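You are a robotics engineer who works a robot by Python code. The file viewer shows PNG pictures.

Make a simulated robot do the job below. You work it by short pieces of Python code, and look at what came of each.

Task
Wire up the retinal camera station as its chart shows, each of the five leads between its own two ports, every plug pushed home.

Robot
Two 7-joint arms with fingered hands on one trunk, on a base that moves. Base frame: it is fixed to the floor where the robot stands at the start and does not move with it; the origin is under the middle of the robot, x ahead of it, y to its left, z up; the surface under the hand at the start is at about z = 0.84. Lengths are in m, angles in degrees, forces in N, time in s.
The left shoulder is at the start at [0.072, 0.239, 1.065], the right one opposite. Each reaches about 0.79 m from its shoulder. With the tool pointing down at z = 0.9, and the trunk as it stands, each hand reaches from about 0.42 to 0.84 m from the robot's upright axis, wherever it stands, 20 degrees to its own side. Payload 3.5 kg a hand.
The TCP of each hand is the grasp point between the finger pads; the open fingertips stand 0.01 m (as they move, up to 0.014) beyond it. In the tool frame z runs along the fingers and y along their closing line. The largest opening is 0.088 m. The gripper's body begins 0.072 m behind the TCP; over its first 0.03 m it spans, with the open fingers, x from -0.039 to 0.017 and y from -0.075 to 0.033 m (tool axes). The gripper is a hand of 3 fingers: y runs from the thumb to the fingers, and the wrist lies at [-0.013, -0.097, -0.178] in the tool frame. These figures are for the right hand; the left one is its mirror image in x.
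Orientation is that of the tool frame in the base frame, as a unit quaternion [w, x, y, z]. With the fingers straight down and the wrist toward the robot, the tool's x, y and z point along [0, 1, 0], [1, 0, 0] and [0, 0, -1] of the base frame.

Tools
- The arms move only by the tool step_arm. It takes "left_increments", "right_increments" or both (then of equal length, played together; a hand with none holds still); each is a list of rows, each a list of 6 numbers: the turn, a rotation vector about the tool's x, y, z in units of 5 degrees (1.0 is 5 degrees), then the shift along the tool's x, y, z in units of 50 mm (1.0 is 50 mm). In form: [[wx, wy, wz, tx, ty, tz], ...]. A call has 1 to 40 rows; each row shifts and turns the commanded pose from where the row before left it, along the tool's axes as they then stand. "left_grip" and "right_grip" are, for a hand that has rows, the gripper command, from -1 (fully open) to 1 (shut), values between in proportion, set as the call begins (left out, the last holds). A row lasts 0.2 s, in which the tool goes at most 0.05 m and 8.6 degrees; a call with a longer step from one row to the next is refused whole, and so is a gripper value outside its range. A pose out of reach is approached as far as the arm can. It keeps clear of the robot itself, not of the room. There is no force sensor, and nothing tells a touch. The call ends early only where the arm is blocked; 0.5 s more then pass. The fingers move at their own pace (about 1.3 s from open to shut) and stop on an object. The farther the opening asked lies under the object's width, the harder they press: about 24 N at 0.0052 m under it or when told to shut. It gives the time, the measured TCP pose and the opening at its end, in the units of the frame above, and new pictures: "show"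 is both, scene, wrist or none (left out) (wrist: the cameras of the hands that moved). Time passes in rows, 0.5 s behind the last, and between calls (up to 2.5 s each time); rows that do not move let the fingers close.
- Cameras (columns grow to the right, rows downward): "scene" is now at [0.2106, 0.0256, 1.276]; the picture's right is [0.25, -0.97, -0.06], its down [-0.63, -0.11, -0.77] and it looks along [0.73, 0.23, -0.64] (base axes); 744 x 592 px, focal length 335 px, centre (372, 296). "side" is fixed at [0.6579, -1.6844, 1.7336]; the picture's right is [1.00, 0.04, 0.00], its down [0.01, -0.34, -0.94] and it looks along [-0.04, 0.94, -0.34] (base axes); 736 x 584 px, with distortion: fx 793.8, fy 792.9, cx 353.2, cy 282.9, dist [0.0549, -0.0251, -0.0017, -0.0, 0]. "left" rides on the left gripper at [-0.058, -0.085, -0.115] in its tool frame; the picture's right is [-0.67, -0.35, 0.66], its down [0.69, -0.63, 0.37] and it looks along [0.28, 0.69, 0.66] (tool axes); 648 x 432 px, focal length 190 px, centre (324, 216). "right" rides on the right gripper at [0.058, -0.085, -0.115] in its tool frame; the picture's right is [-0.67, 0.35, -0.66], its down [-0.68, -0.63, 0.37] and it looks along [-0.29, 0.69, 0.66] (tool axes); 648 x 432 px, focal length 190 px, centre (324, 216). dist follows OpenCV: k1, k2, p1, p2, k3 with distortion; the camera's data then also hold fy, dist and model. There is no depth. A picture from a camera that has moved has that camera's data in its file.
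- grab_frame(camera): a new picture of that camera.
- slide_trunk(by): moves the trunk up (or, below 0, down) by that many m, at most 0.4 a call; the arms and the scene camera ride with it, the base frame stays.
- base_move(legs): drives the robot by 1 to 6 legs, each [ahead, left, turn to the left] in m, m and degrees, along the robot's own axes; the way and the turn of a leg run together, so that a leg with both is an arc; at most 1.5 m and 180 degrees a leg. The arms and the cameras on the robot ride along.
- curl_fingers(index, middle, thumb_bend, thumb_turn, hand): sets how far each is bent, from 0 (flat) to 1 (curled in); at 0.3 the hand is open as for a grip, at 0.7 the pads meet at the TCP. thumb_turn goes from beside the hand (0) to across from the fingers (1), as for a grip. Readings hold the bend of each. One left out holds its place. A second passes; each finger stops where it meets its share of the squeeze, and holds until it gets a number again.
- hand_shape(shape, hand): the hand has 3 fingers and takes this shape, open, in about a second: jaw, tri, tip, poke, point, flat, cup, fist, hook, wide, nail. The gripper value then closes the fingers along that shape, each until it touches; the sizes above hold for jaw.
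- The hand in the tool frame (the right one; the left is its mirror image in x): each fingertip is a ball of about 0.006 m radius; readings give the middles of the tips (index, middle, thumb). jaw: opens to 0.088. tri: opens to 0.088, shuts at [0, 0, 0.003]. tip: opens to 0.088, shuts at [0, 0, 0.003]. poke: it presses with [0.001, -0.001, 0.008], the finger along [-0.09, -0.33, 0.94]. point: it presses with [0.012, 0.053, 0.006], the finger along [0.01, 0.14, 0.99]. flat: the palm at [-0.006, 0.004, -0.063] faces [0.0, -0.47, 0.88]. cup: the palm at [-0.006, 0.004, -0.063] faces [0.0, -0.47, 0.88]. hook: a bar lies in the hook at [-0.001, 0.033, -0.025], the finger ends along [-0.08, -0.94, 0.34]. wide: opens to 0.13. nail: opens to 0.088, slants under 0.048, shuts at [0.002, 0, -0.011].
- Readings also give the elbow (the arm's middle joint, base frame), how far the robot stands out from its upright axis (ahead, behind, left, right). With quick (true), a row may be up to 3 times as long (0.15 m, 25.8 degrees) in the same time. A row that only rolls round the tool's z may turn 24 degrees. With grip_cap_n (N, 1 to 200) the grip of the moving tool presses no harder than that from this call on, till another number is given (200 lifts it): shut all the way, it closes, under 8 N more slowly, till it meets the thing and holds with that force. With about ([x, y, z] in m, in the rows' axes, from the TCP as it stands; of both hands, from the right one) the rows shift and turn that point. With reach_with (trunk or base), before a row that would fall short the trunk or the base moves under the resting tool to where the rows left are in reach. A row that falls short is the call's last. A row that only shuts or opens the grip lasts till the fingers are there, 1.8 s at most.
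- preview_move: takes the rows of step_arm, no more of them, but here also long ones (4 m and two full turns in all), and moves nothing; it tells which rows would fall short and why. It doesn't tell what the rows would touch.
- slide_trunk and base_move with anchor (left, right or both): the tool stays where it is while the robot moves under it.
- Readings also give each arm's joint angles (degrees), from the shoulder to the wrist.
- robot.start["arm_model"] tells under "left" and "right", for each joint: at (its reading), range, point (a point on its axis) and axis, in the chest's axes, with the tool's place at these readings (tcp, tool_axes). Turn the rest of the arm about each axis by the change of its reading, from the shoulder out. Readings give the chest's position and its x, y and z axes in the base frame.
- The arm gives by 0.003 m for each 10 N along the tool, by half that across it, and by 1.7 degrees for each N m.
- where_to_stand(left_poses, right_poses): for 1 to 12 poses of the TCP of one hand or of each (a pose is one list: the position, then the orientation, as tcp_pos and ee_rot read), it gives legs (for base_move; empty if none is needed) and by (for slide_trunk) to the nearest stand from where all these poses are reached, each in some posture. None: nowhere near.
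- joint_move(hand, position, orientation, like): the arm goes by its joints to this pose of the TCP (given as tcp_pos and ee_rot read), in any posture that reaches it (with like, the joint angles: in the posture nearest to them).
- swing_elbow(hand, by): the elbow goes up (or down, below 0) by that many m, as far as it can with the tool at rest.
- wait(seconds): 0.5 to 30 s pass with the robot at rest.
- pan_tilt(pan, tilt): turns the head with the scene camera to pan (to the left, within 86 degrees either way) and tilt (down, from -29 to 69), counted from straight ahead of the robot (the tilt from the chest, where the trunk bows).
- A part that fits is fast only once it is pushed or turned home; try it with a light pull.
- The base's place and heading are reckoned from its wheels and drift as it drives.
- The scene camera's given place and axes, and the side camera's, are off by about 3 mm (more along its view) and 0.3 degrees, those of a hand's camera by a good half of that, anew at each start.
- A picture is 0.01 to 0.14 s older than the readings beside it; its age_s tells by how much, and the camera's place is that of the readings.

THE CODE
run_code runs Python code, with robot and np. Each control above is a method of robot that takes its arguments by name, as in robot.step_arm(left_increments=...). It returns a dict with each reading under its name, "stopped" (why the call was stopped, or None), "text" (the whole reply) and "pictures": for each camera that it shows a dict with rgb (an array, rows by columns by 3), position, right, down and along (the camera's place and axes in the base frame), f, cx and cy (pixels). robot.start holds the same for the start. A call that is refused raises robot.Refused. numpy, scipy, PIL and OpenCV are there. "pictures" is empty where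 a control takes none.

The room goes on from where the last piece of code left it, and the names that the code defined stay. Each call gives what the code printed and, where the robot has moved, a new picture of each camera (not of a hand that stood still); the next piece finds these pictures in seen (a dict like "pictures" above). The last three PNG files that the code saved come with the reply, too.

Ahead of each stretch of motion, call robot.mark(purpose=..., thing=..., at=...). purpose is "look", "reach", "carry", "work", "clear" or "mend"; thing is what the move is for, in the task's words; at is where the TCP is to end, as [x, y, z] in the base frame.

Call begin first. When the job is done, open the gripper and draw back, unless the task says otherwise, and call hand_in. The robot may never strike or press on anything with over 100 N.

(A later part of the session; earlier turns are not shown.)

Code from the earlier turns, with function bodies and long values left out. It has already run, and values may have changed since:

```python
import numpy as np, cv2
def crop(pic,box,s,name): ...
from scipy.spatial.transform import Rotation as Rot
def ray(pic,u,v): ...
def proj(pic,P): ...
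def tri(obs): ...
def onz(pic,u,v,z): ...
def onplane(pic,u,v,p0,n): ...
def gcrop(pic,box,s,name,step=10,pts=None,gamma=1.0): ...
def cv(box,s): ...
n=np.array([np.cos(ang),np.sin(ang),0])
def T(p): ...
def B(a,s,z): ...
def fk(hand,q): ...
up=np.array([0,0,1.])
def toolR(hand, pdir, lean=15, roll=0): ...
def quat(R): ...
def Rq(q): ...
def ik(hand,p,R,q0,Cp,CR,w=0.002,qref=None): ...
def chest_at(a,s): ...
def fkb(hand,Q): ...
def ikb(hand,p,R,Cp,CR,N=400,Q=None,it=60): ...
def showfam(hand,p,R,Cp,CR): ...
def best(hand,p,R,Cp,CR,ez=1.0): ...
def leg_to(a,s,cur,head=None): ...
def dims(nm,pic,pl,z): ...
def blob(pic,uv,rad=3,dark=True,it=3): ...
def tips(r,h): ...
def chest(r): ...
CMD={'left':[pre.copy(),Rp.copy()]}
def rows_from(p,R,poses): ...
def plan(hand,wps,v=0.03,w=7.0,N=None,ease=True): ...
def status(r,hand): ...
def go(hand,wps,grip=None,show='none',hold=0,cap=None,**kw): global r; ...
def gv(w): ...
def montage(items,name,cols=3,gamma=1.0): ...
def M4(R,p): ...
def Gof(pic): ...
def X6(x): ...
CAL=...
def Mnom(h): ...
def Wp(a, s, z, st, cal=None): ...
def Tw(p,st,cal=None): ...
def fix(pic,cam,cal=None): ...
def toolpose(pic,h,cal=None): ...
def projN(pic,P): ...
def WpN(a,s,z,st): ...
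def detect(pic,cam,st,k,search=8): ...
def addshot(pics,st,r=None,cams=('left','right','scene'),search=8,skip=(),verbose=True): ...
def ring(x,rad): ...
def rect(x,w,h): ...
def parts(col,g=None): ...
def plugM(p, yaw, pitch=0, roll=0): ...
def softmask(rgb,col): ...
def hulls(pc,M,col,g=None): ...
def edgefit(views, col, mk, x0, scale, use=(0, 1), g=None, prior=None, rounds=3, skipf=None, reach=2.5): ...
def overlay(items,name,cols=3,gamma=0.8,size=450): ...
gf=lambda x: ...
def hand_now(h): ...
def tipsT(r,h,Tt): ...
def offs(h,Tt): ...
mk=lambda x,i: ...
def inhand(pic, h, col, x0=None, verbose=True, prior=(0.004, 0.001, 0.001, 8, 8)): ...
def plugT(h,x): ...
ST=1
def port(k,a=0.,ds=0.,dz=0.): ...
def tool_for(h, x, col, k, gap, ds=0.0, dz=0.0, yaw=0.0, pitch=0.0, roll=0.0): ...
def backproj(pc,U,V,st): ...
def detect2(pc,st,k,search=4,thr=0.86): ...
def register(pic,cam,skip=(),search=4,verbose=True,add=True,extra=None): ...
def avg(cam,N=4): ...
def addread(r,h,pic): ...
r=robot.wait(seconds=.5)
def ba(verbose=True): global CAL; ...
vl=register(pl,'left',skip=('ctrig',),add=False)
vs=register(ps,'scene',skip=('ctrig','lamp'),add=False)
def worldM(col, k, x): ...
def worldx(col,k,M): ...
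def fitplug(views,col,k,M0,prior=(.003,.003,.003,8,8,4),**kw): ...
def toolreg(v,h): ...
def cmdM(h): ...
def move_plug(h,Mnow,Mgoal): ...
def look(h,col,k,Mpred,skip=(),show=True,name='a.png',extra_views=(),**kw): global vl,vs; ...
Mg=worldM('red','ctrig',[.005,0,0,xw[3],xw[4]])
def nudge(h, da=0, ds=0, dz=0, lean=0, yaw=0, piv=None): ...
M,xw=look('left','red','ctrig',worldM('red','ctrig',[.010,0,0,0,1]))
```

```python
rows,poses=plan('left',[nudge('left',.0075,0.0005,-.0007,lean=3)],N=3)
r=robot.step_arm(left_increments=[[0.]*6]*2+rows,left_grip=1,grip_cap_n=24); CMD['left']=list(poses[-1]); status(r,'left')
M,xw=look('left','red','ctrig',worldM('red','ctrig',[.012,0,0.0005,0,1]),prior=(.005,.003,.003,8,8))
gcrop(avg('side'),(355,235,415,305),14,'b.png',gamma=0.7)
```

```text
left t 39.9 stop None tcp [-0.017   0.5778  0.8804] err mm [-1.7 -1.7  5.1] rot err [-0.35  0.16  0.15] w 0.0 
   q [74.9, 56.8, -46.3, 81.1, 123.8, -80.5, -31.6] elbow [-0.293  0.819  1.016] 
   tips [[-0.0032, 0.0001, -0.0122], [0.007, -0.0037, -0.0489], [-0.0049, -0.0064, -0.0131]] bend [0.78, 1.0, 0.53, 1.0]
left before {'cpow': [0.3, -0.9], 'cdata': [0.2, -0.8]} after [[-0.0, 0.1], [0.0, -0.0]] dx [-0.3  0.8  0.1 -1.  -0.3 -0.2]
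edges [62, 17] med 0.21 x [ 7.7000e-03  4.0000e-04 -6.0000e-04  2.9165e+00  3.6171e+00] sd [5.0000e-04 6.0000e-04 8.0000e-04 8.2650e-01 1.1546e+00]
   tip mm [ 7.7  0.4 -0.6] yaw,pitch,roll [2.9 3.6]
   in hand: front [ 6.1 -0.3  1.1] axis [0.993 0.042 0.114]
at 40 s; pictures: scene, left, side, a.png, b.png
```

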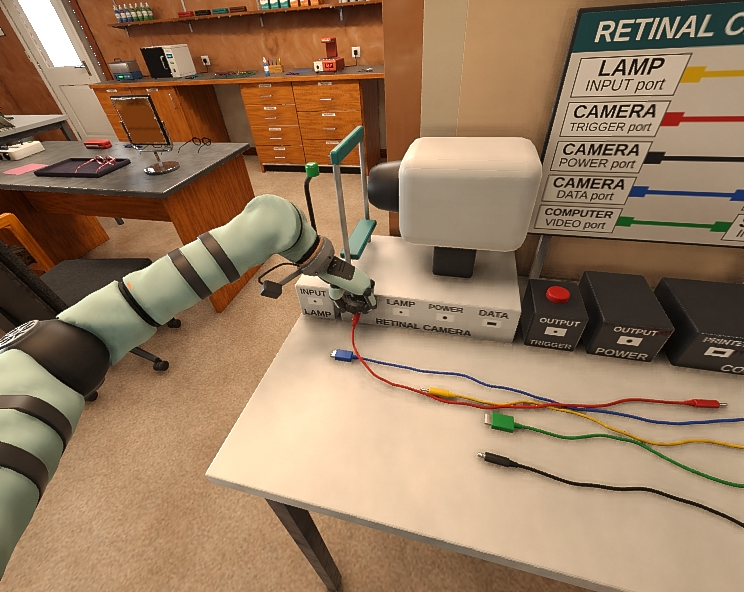

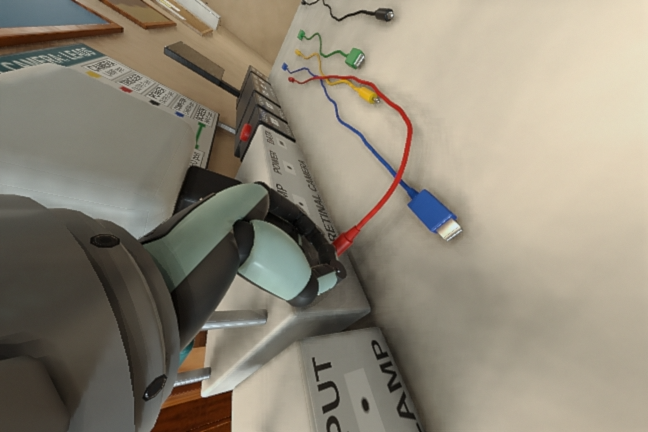

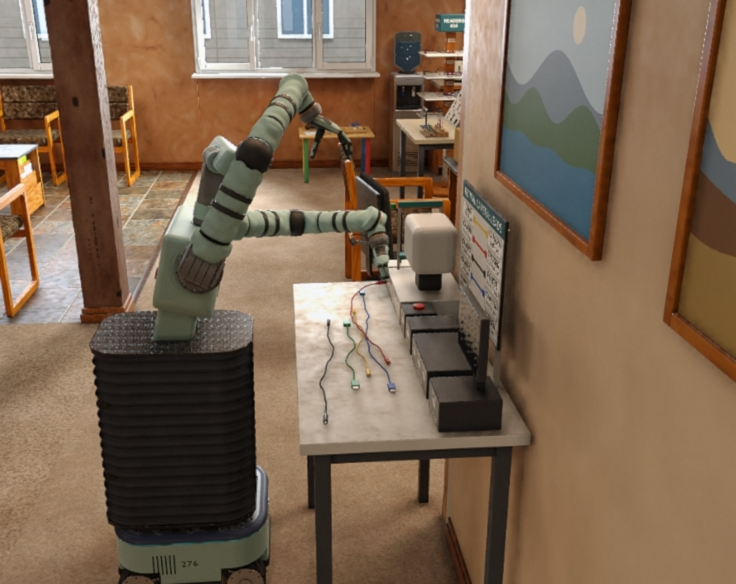

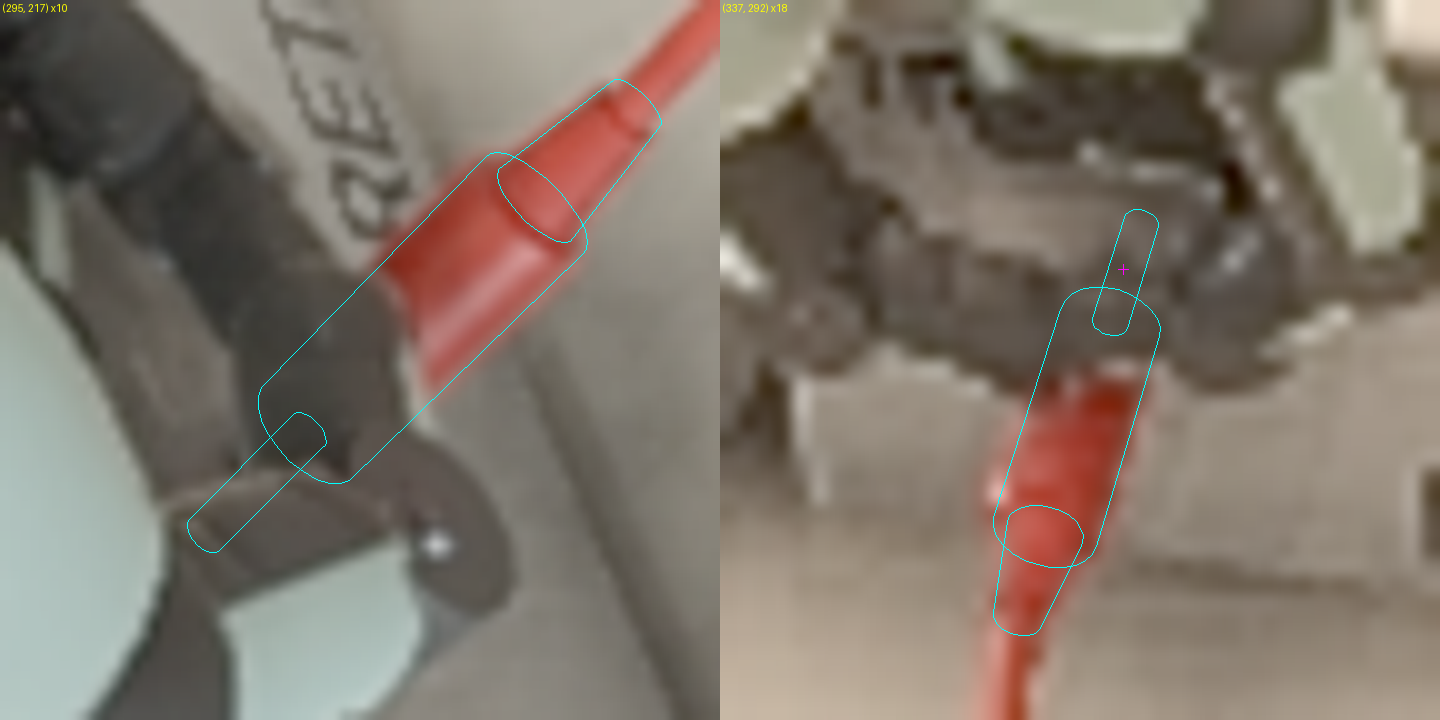

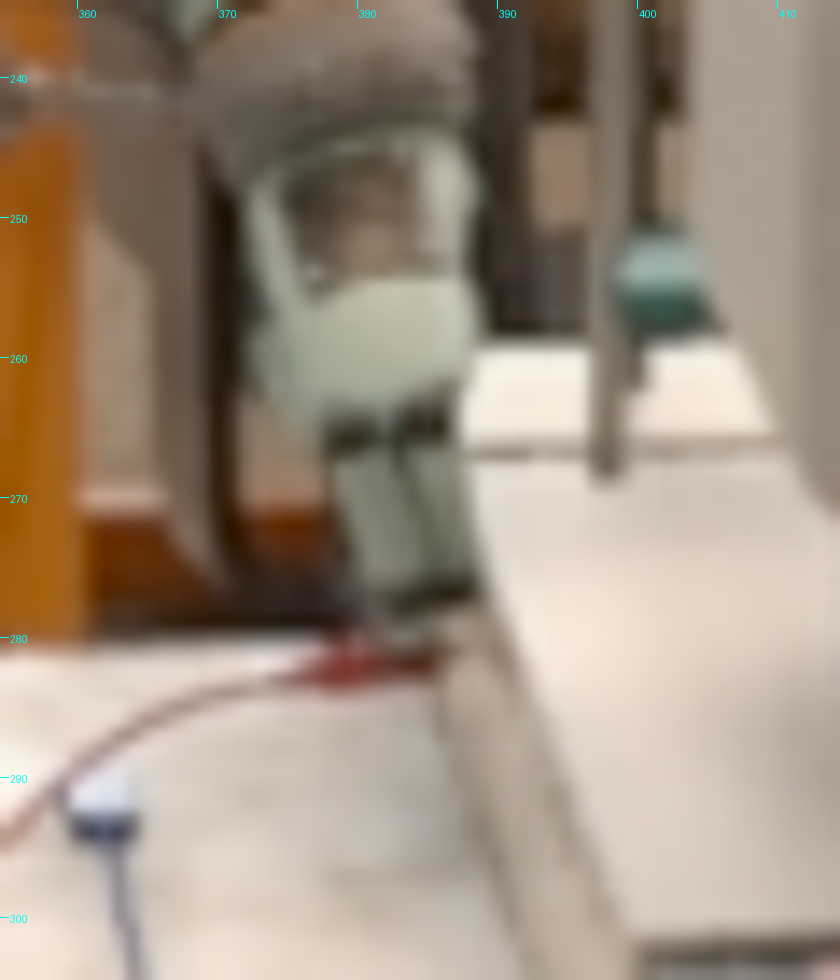

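```python
robot.mark(purpose='mend',thing='red lead, left plug into CAMERA TRIGGER port',at=(CMD['left'][0]-.02*n).tolist())
Tt=toolreg(vl,'left'); print(np.round([Tw(x,ST)-[0,CAL['s']['ctrig'],CAL['z']] for x in tipsT(r,'left',Tt)],4))
rows,poses=plan('left',[nudge('left',-.024,0,-.003)],N=3)
r=robot.step_arm(left_increments=[[0.]*6]*3+rows,left_grip=gv(.019),grip_cap_n=8); CMD['left']=list(poses[-1]); status(r,'left')
M,xw=look('left','red','ctrig',worldM('red','ctrig',[.008,0,0.0,0,1]),prior=(.005,.003,.003,8,8))
Tt=toolreg(vl,'left'); print(np.round([Tw(x,ST)-[0,CAL['s']['ctrig'],CAL['z']] for x in tipsT(r,'left',Tt)],4))
gcrop(avg('side'),(365,260,405,300),20,'b.png',gamma=0.7)
```

```text
[[-0.0177 -0.0016  0.01  ]
 [-0.0145  0.003   0.0478]
 [-0.0201  0.0047  0.0105]]
left t 42.6 stop None tcp [-0.0375  0.579   0.8732] err mm [ 1.8 -0.4  0.9] rot err [-0.1   0.07  0.06] w 0.0201 
   q [72.1, 60.1, -45.9, 88.4, 122.2, -78.0, -28.8] elbow [-0.305  0.831  1.013] 
   tips [[-0.0023, 0.0163, -0.0101], [0.0077, -0.0029, -0.0403], [-0.0012, -0.0157, -0.0105]] bend [0.71, 0.93, 0.5, 1.0]
left before {'lamp': [0.8, -1.5], 'cpow': [0.2, 0.1], 'cdata': [0.2, 0.1]} after [[-0.0, 0.0], [0.0, -0.0], [0.0, -0.0]] dx [-0.4  0.1 -0.6  0.   0.4  1. ]
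edges [55, 10] med 0.19 x [8.2000e-03 2.0000e-03 1.6000e-03 3.4475e+00 3.7065e+00] sd [6.0000e-04 8.0000e-04 1.0000e-03 1.0909e+00 1.3814e+00]
   tip mm [8.2 2.  1.6] yaw,pitch,roll [3.4 3.7]
   in hand: front [28.3  1.6 -2.3] axis [0.993 0.036 0.109]
[[-0.0357 -0.0164  0.0032]
 [-0.033   0.0035  0.0345]
 [-0.0377  0.0155  0.0035]]
at 43 s; pictures: scene, left, side, a.png, b.png
```

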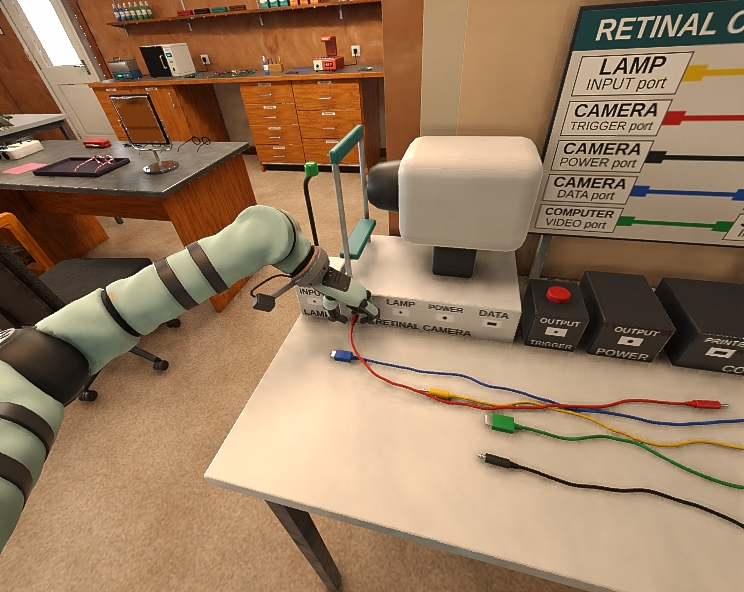

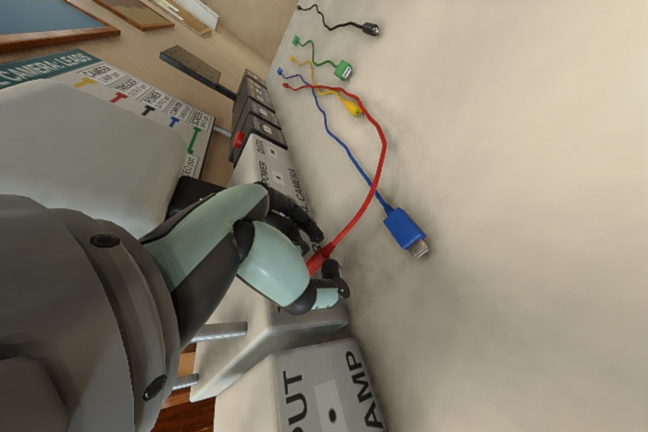

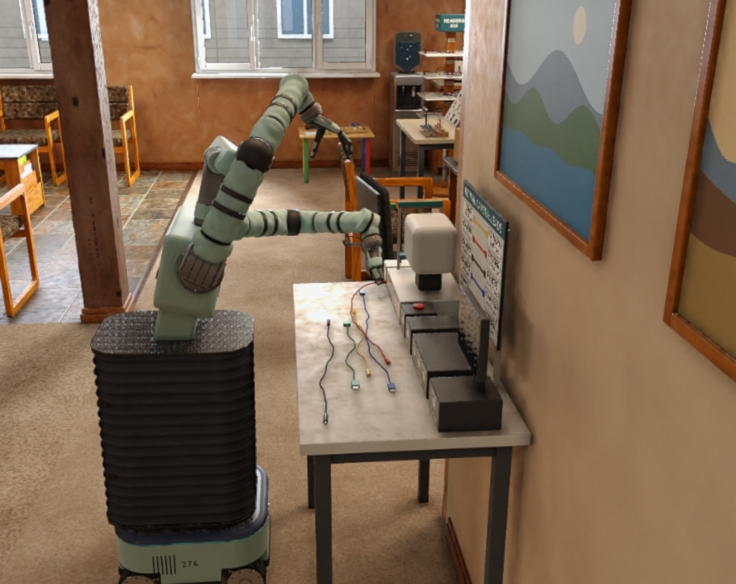

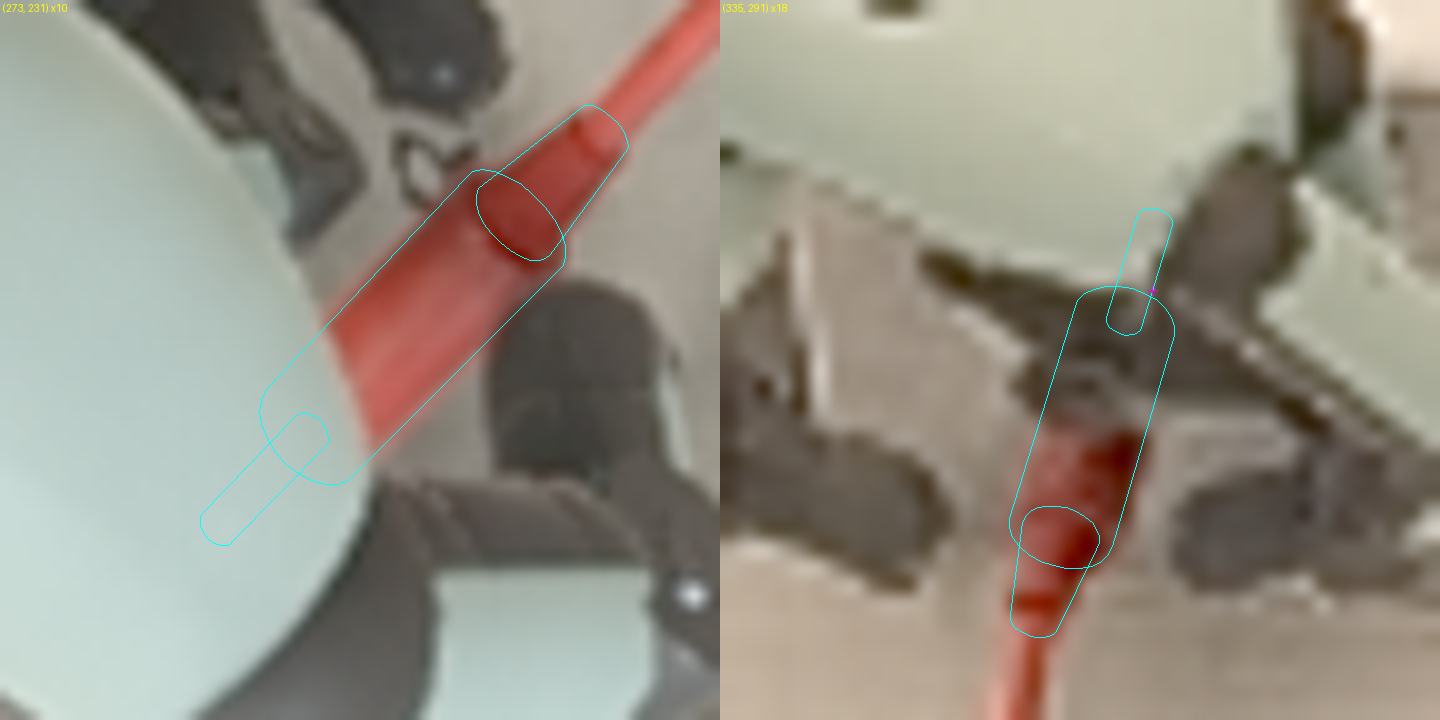

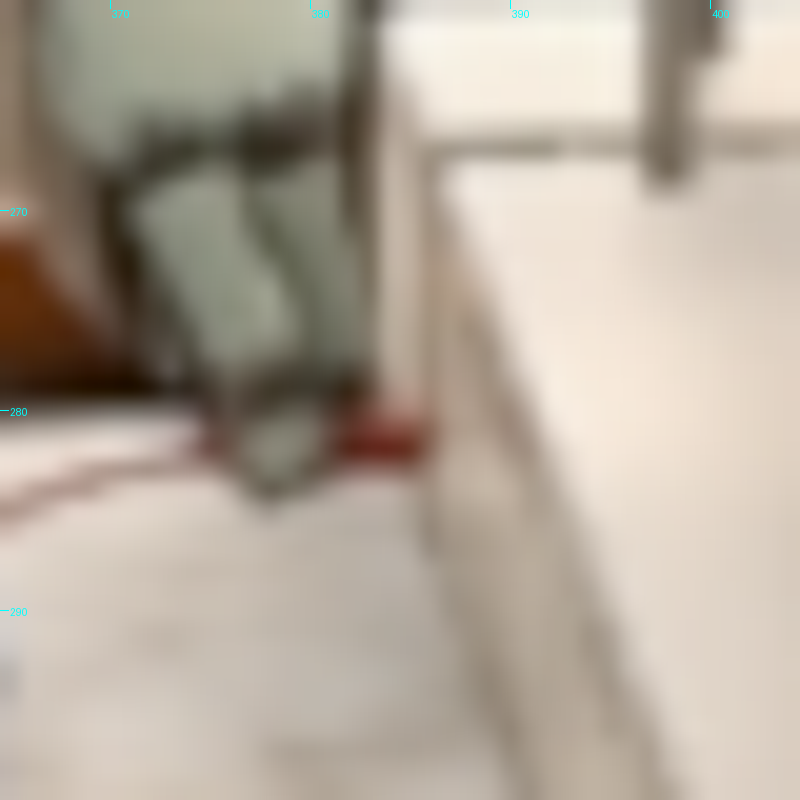

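```python
def tiprel(h,k,v=None):
    Tt=toolreg(v or vl,h); return np.array([Tw(x,ST)-[0,CAL['s'][k],CAL['z']] for x in tipsT(r,h,Tt)])
go('left',[nudge('left',-.003,0,-.0048,yaw=-4)],N=2,grip=gv(.015))
vl=register(avg('left',2),'left',skip=('ctrig',),search=3); tr=tiprel('left','ctrig'); print(np.round(tr*1e3,1))
```

```text
left t 43.5 stop None tcp [-0.0408  0.5785  0.8687] err mm [ 1.5 -0.7  1.2] rot err [-0.28 -0.19 -0.26] w 0.0156 
   q [71.7, 59.2, -45.5, 87.0, 124.7, -80.1, -32.8] elbow [-0.305  0.832  1.011] 
   tips [[-0.0019, 0.0131, -0.0112], [0.0084, -0.0025, -0.0412], [-0.0024, -0.0133, -0.0124]] bend [0.73, 0.94, 0.5, 1.0]
left before {'lamp': [-0.5, -4.0], 'cpow': [-0.1, -1.2], 'cdata': [-0.4, -0.9]} after [[0.0, 0.0], [-0.1, 0.1], [0.1, -0.0]] dx [ 0.2  1.3 -0.4 -1.2  0.6  0.2]
[[-38.8 -13.9  -1.1]
 [-34.1   2.3  30. ]
 [-40.3  12.5  -0.3]]
at 43 s; pictures: scene, left, side
```

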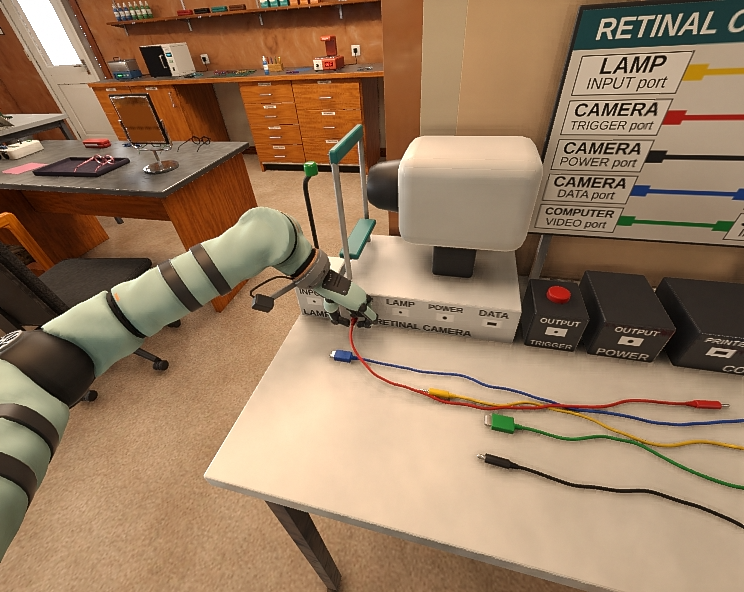

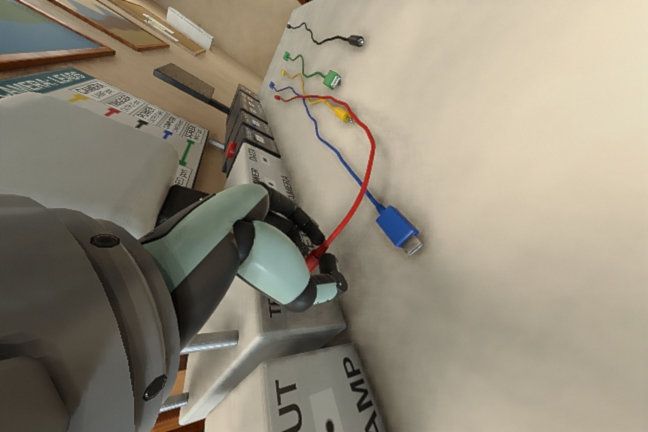

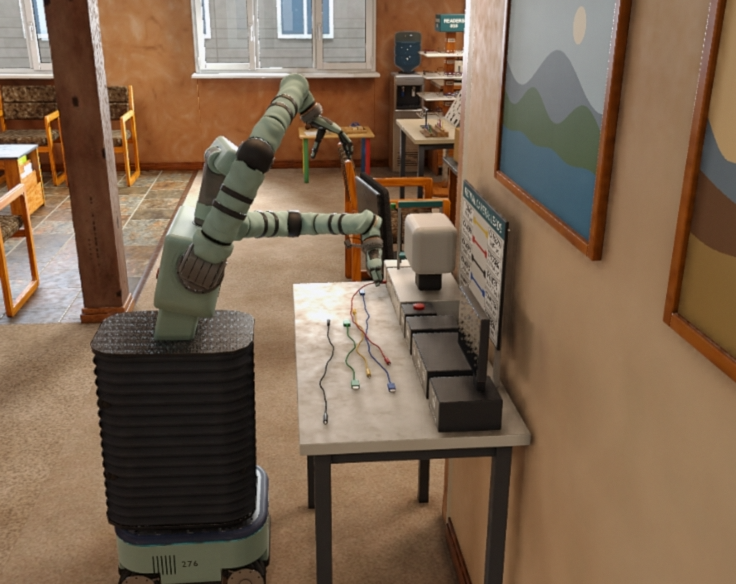

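```python
robot.mark(purpose='work',thing='red lead, left plug into CAMERA TRIGGER port',at=(CMD['left'][0]+.011*n).tolist())
rows,poses=plan('left',[nudge('left',.011,0.0005,0)],N=3,ease=False)
r=robot.step_arm(left_increments=[[0.]*6]*3+rows,left_grip=1,grip_cap_n=10); CMD['left']=list(poses[-1]); status(r,'left')
M,xw=look('left','red','ctrig',worldM('red','ctrig',[.012,0,0.0,0,1]),prior=(.005,.003,.003,8,8))
print(np.round(tiprel('left','ctrig')*1e3,1))
gcrop(avg('side'),(365,260,405,300),20,'b.png',gamma=0.7)
```

```text
left t 45.7 stop None tcp [-0.0347  0.5787  0.8683] err mm [-3.5 -1.   0.8] rot err [-0.33  0.15 -0.03] w 0.0026 
   q [72.3, 57.9, -45.6, 84.4, 124.9, -80.8, -34.1] elbow [-0.296  0.827  1.007] 
   tips [[-0.0027, 0.0036, -0.0123], [0.0076, -0.0021, -0.0483], [-0.0041, -0.0085, -0.0125]] bend [0.76, 1.0, 0.5, 1.0]
left before {'cpow': [0.4, -1.8], 'cdata': [0.4, -1.6]} after [[0.0, 0.1], [-0.1, 0.0]] dx [-0.4  1.8  0.1 -1.8 -0.6 -0.7]
edges [23, 1] med 0.11 x [ 9.8000e-03  1.0000e-03 -4.0000e-04  1.3736e+00 -4.1649e+00] sd [1.0000e-03 2.1000e-03 2.1000e-03 3.2962e+00 3.2186e+00]
   tip mm [ 9.8  1.  -0.4] yaw,pitch,roll [ 1.4 -4.2]
   in hand: front [27.2 -1.3 -9.4] axis [0.97  0.    0.243]
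[[-33.9  -5.1  -1.6]
 [-30.2   1.2  35.6]
 [-35.7   7.   -1.8]]
at 46 s; pictures: scene, left, side, a.png, b.png
```

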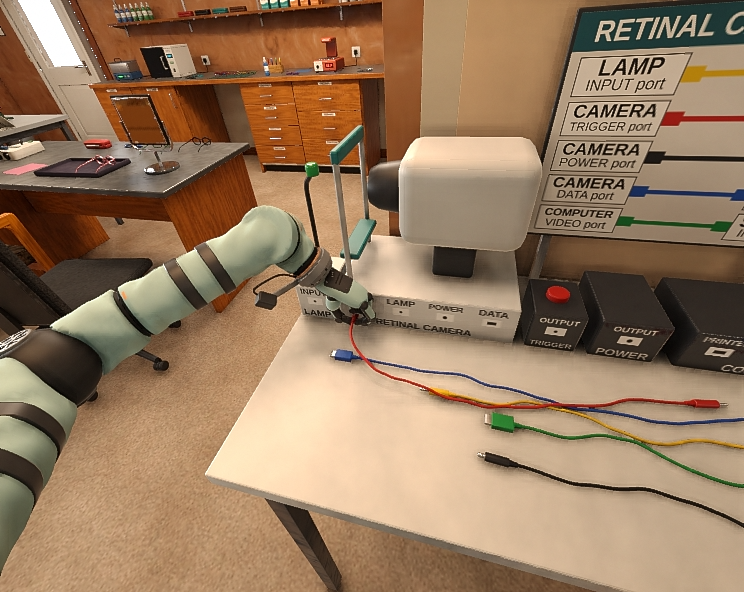

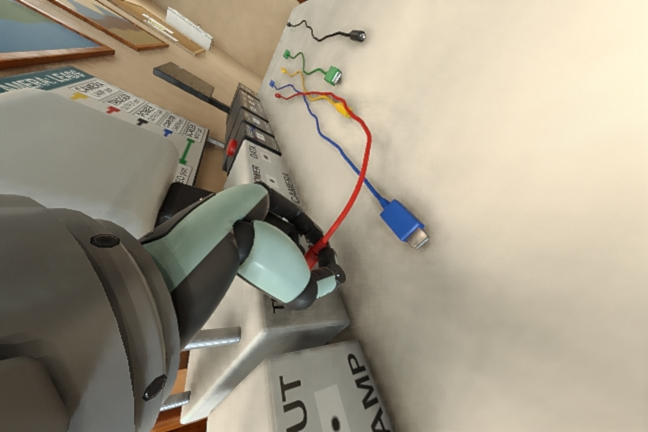

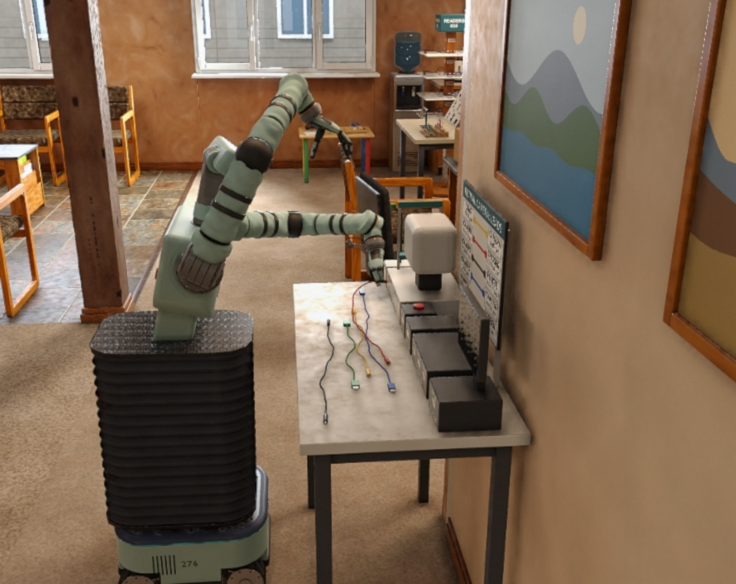

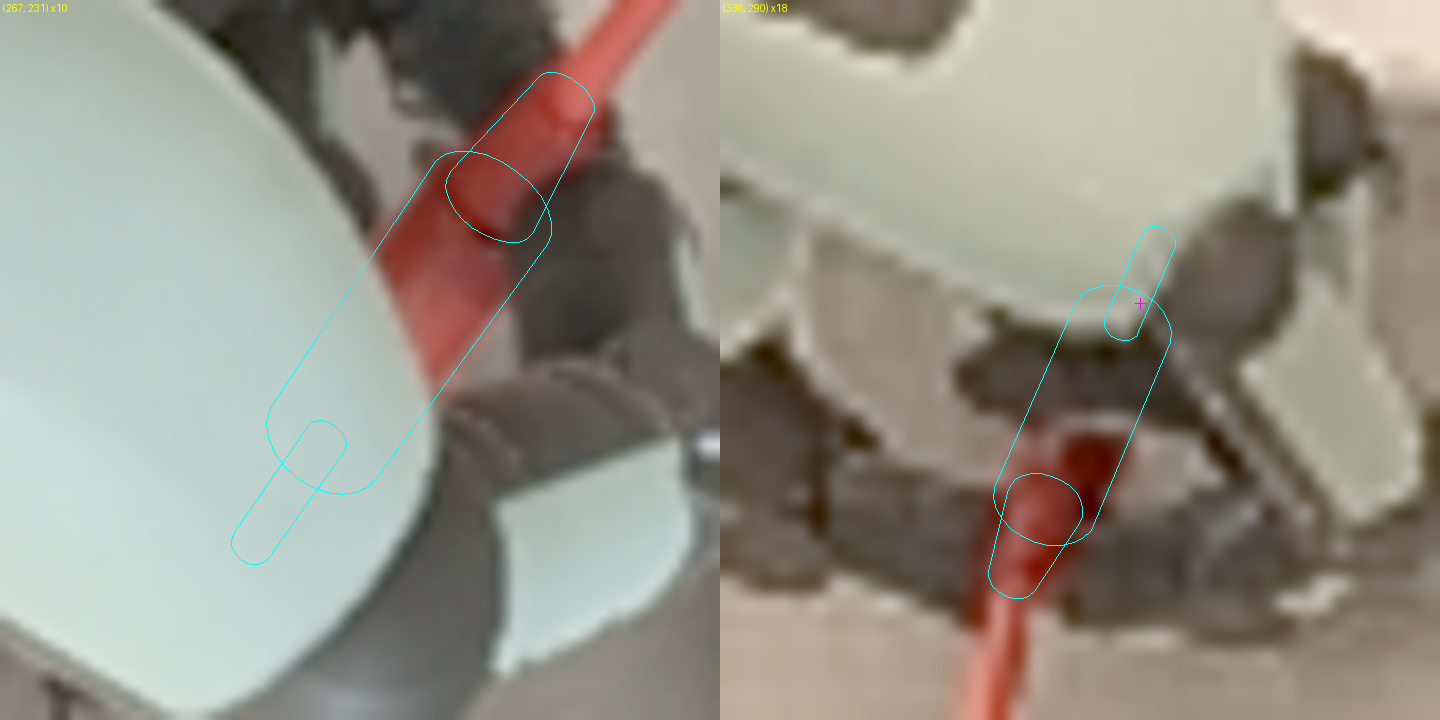

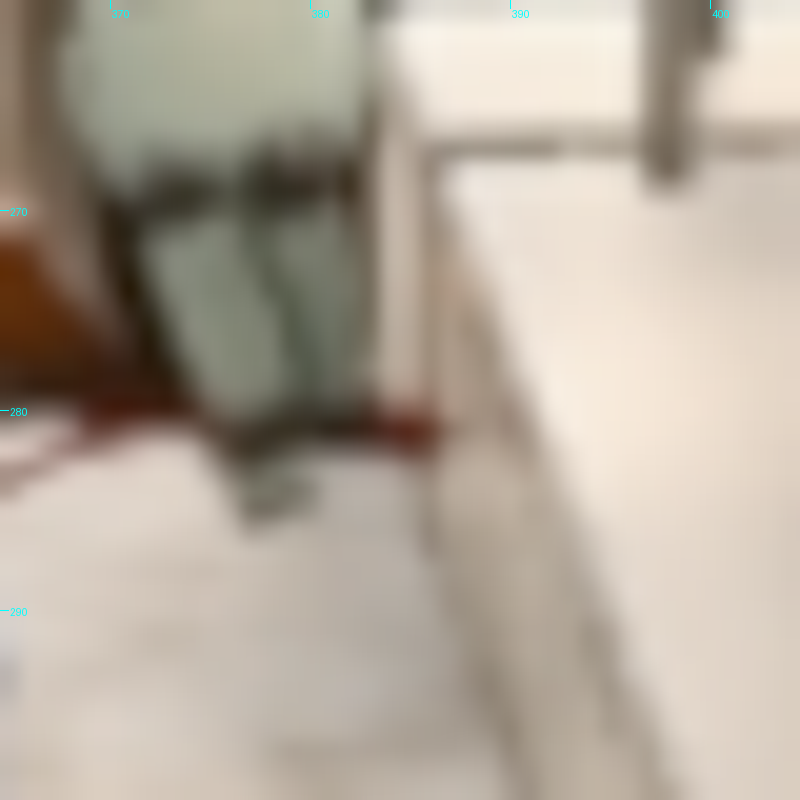

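```python
go('left',[nudge('left',.0005,0,-.003)],N=2)
M,xw=look('left','red','ctrig',worldM('red','ctrig',[.012,0,0.0,0,0]),prior=(.005,.0005,.0005,4,4))
print(np.round(tiprel('left','ctrig')*1e3,1))
gcrop(avg('side'),(365,260,405,300),20,'b.png',gamma=0.7)
```

```text
left t 46.6 stop None tcp [-0.0295  0.58    0.8645] err mm [1.3 0.3 0. ] rot err [-0.33  0.15 -0.03] w 0.0 
   q [72.1, 57.5, -45.5, 83.8, 124.6, -80.7, -34.7] elbow [-0.302  0.823  1.006] 
   tips [[-0.0042, 0.0023, -0.0118], [0.0076, -0.0021, -0.0483], [-0.0042, -0.0076, -0.0135]] bend [0.77, 1.0, 0.51, 1.0]
left before {'lamp': [-1.5, -2.6], 'cpow': [-0.4, -0.5], 'cdata': [-0.4, -0.4]} after [[0.0, 0.0], [-0.0, 0.0], [0.0, -0.0]] dx [ 0.6  0.6 -0.4 -0.7  0.5 -0.2]
edges [18, 2] med 0.13 x [ 1.3300e-02  6.0000e-04 -3.0000e-04  4.9300e-02 -2.6934e+00] sd [1.0000e-03 1.2000e-03 7.0000e-04 1.9990e+00 1.2327e+00]
   tip mm [13.3  0.6 -0.3] yaw,pitch,roll [ 0.  -2.7]
   in hand: front [ 28.3  -0.1 -12.1] axis [0.975 0.025 0.22 ]
[[-32.6  -2.7  -5.5]
 [-27.5   2.2  32.4]
 [-33.2   7.2  -3.9]]
at 47 s; pictures: scene, left, side, a.png, b.png
```

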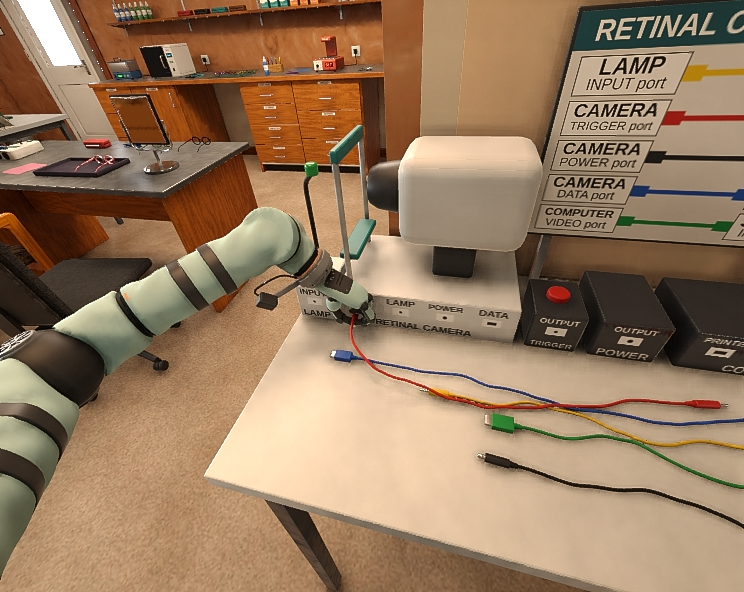

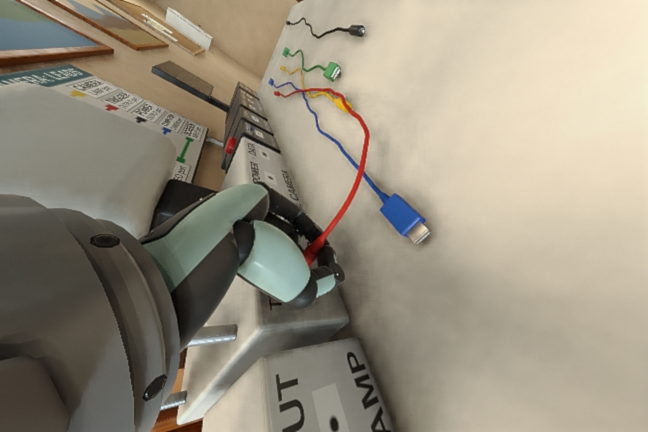

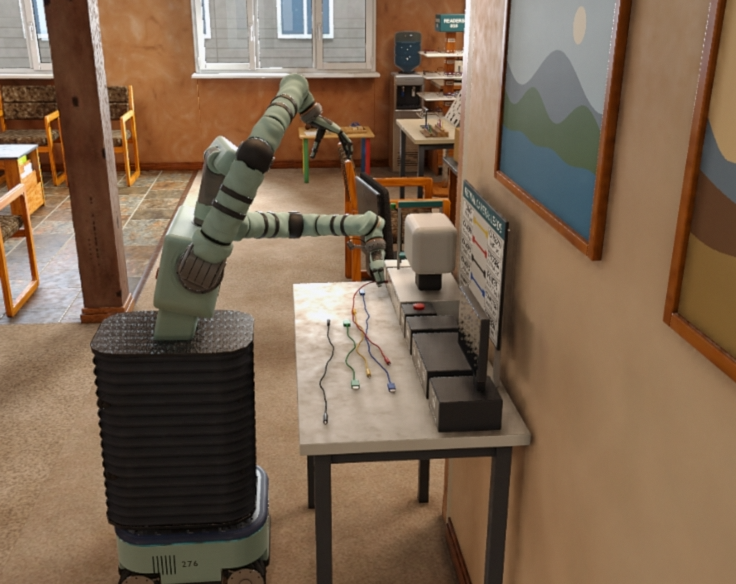

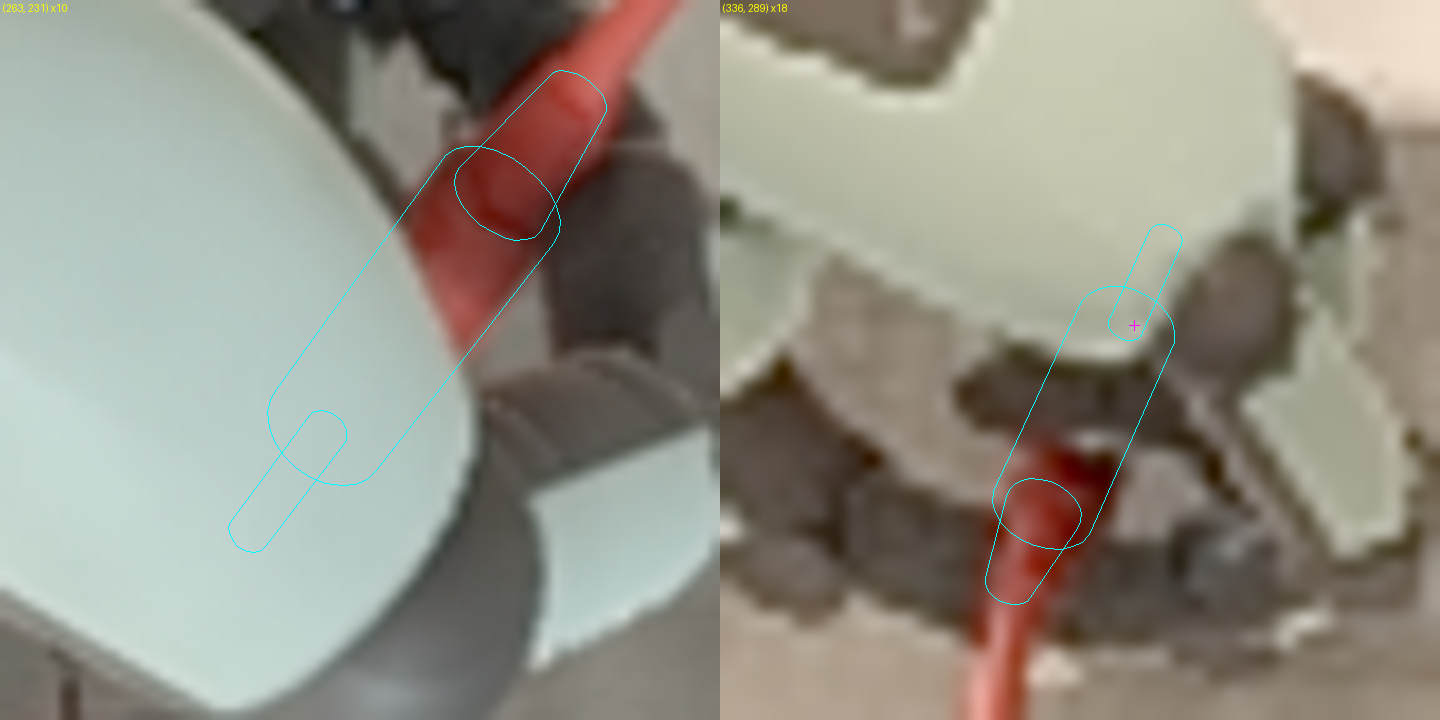

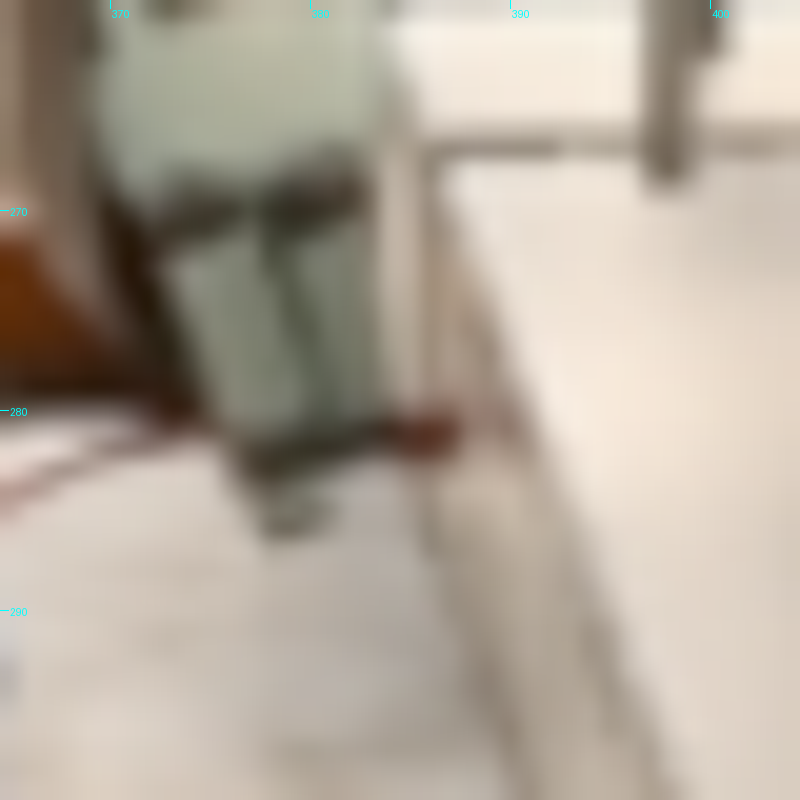

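```python
go('left',[nudge('left',.0032,-.001,0)],N=2)
M,xw=look('left','red','ctrig',worldM('red','ctrig',[.0135,0,0.0,0,-1]),prior=(.005,.0005,.0005,4,4))
print(np.round(tiprel('left','ctrig')*1e3,1))
gcrop(avg('side'),(365,260,405,300),20,'b.png',gamma=0.7)
```

```text
left t 47.4 stop None tcp [-0.0267  0.5775  0.8618] err mm [ 0.8 -1.2 -2.7] rot err [-0.32  0.04 -0.03] w 0.0 
   q [72.4, 57.0, -45.6, 82.9, 124.7, -80.9, -34.9] elbow [-0.297  0.824  1.009] 
   tips [[-0.0042, 0.0014, -0.0108], [0.0076, -0.0021, -0.0483], [-0.0018, -0.0057, -0.0122]] bend [0.77, 1.0, 0.54, 1.0]
left before {'lamp': [1.6, -2.3], 'cpow': [0.4, -1.3], 'cdata': [0.4, -1.1]} after [[-0.0, 0.0], [0.0, 0.0], [-0.0, 0.0]] dx [-0.7  1.2  0.3 -1.5 -0.1  0. ]
edges [20, 2] med 0.11 x [ 1.1900e-02  1.1000e-03 -2.0000e-04  1.8908e+00 -3.2484e+00] sd [9.0000e-04 9.0000e-04 6.0000e-04 1.8972e+00 1.2705e+00]
   tip mm [11.9  1.1 -0.2] yaw,pitch,roll [ 1.9 -3.2]
   in hand: front [ 23.4  -0.8 -14.1] axis [ 0.974 -0.007  0.228]
[[-28.5  -2.4  -7.4]
 [-23.5   1.7  31.5]
 [-26.6   4.8  -5.7]]
at 47 s; pictures: scene, left, side, a.png, b.png
```

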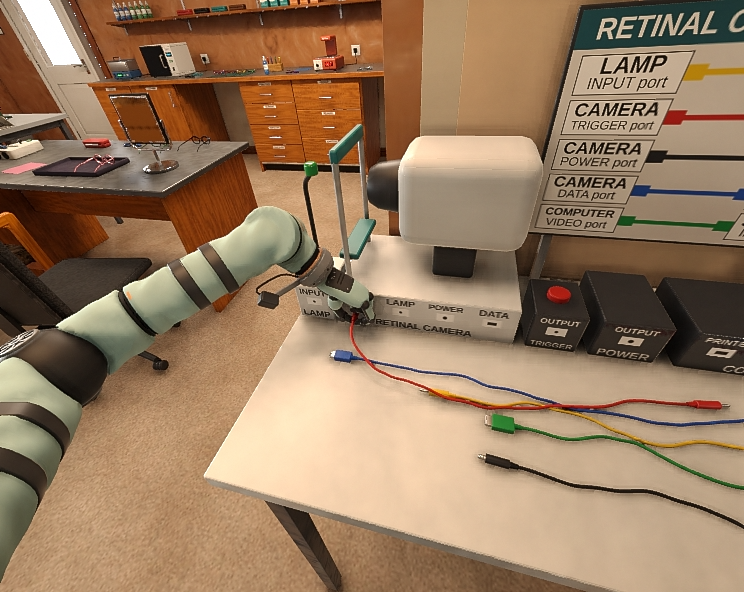

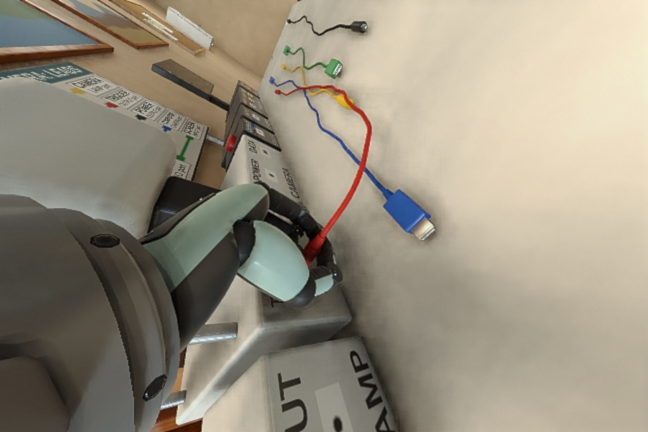

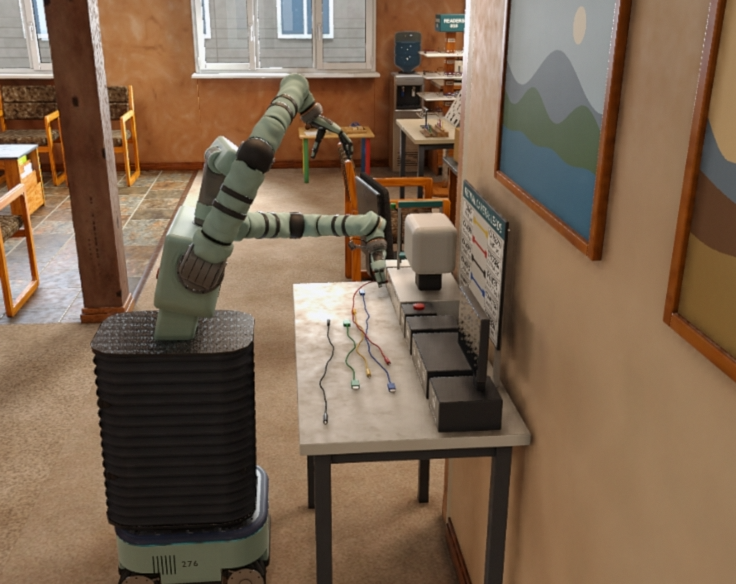

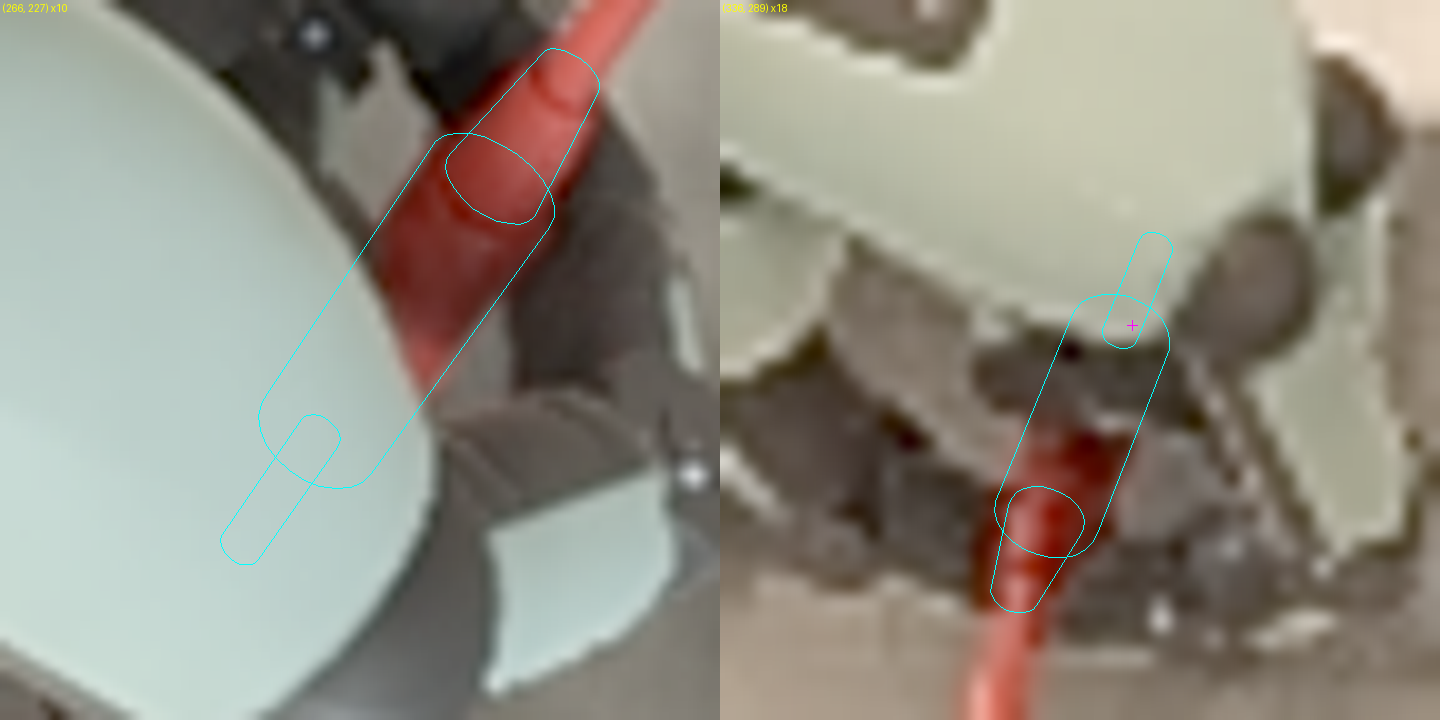

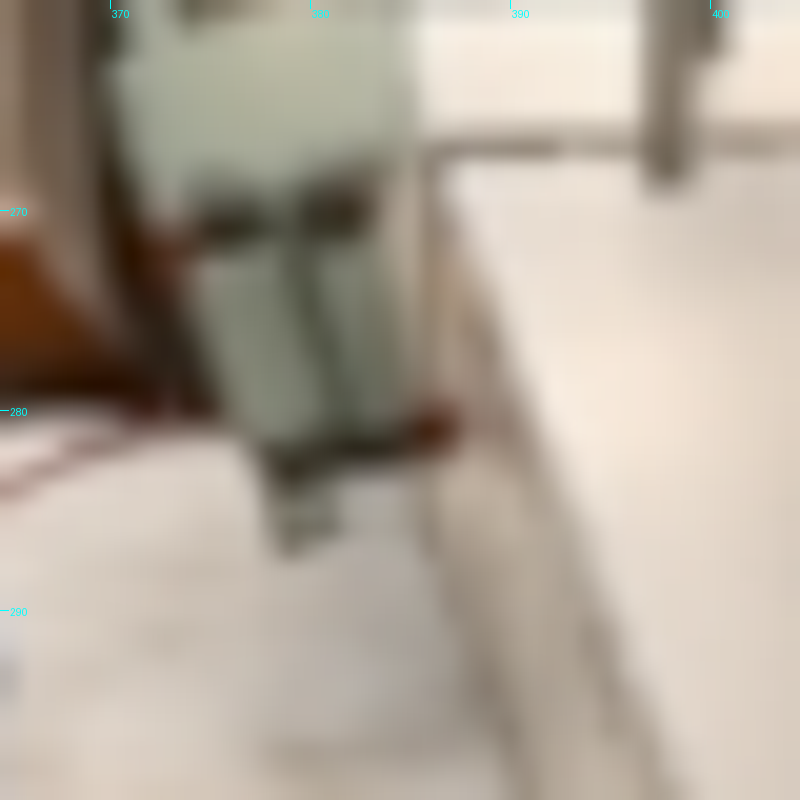

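```python
robot.mark(purpose='work',thing='red lead, left plug: light pull',at=(CMD['left'][0]+.007*n+[0,0,.008]).tolist())
rows,poses=plan('left',[nudge('left',.0065,0,.008)],N=2)
r=robot.step_arm(left_increments=[[0.]*6]*3+rows,left_grip=gv(.020),grip_cap_n=5); CMD['left']=list(poses[-1]); status(r,'left')
M,xw=look('left','red','ctrig',worldM('red','ctrig',[.013,0,0.0,0,0]),prior=(.005,.001,.001,4,4))
print(np.round(tiprel('left','ctrig')*1e3,1))
gcrop(avg('side'),(365,260,405,300),20,'b.png',gamma=0.7)
montage([(vl,(315,255),30,12),(vs,(359,310),15,24)],'c.png',gamma=.6)
```

```text
left t 49.5 stop None tcp [-0.0215  0.5803  0.8713] err mm [-0.4  1.6 -1.2] rot err [-0.3  -0.08 -0.15] w 0.0206 
   q [74.0, 56.3, -45.7, 80.6, 125.8, -82.4, -35.0] elbow [-0.288  0.817  1.01 ] 
   tips [[-0.0022, 0.0167, -0.011], [0.0084, -0.0025, -0.039], [-0.0025, -0.0165, -0.0103]] bend [0.71, 0.93, 0.5, 1.0]
left before {'cpow': [0.1, -0.9], 'cdata': [-0.1, -0.9]} after [[-0.1, 0.0], [0.1, 0.1]] dx [-0.1  0.8  0.2 -1.3  0.2 -0.1]
edges [86, 17] med 0.25 x [1.1300e-02 8.0000e-04 1.3000e-03 1.3829e+00 2.5081e+00] sd [4.000e-04 4.000e-04 4.000e-04 6.361e-01 7.454e-01]
   tip mm [11.3  0.8  1.3] yaw,pitch,roll [1.4 2.5]
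   in hand: front [14.4 -1.9 -8.5] axis [0.992 0.003 0.127]
[[-18.9 -18.6   0.5]
 [-13.8   1.1  29.6]
 [-20.   14.5  -0.7]]
at 49 s; pictures: scene, left, side, a.png, b.png, c.png
```

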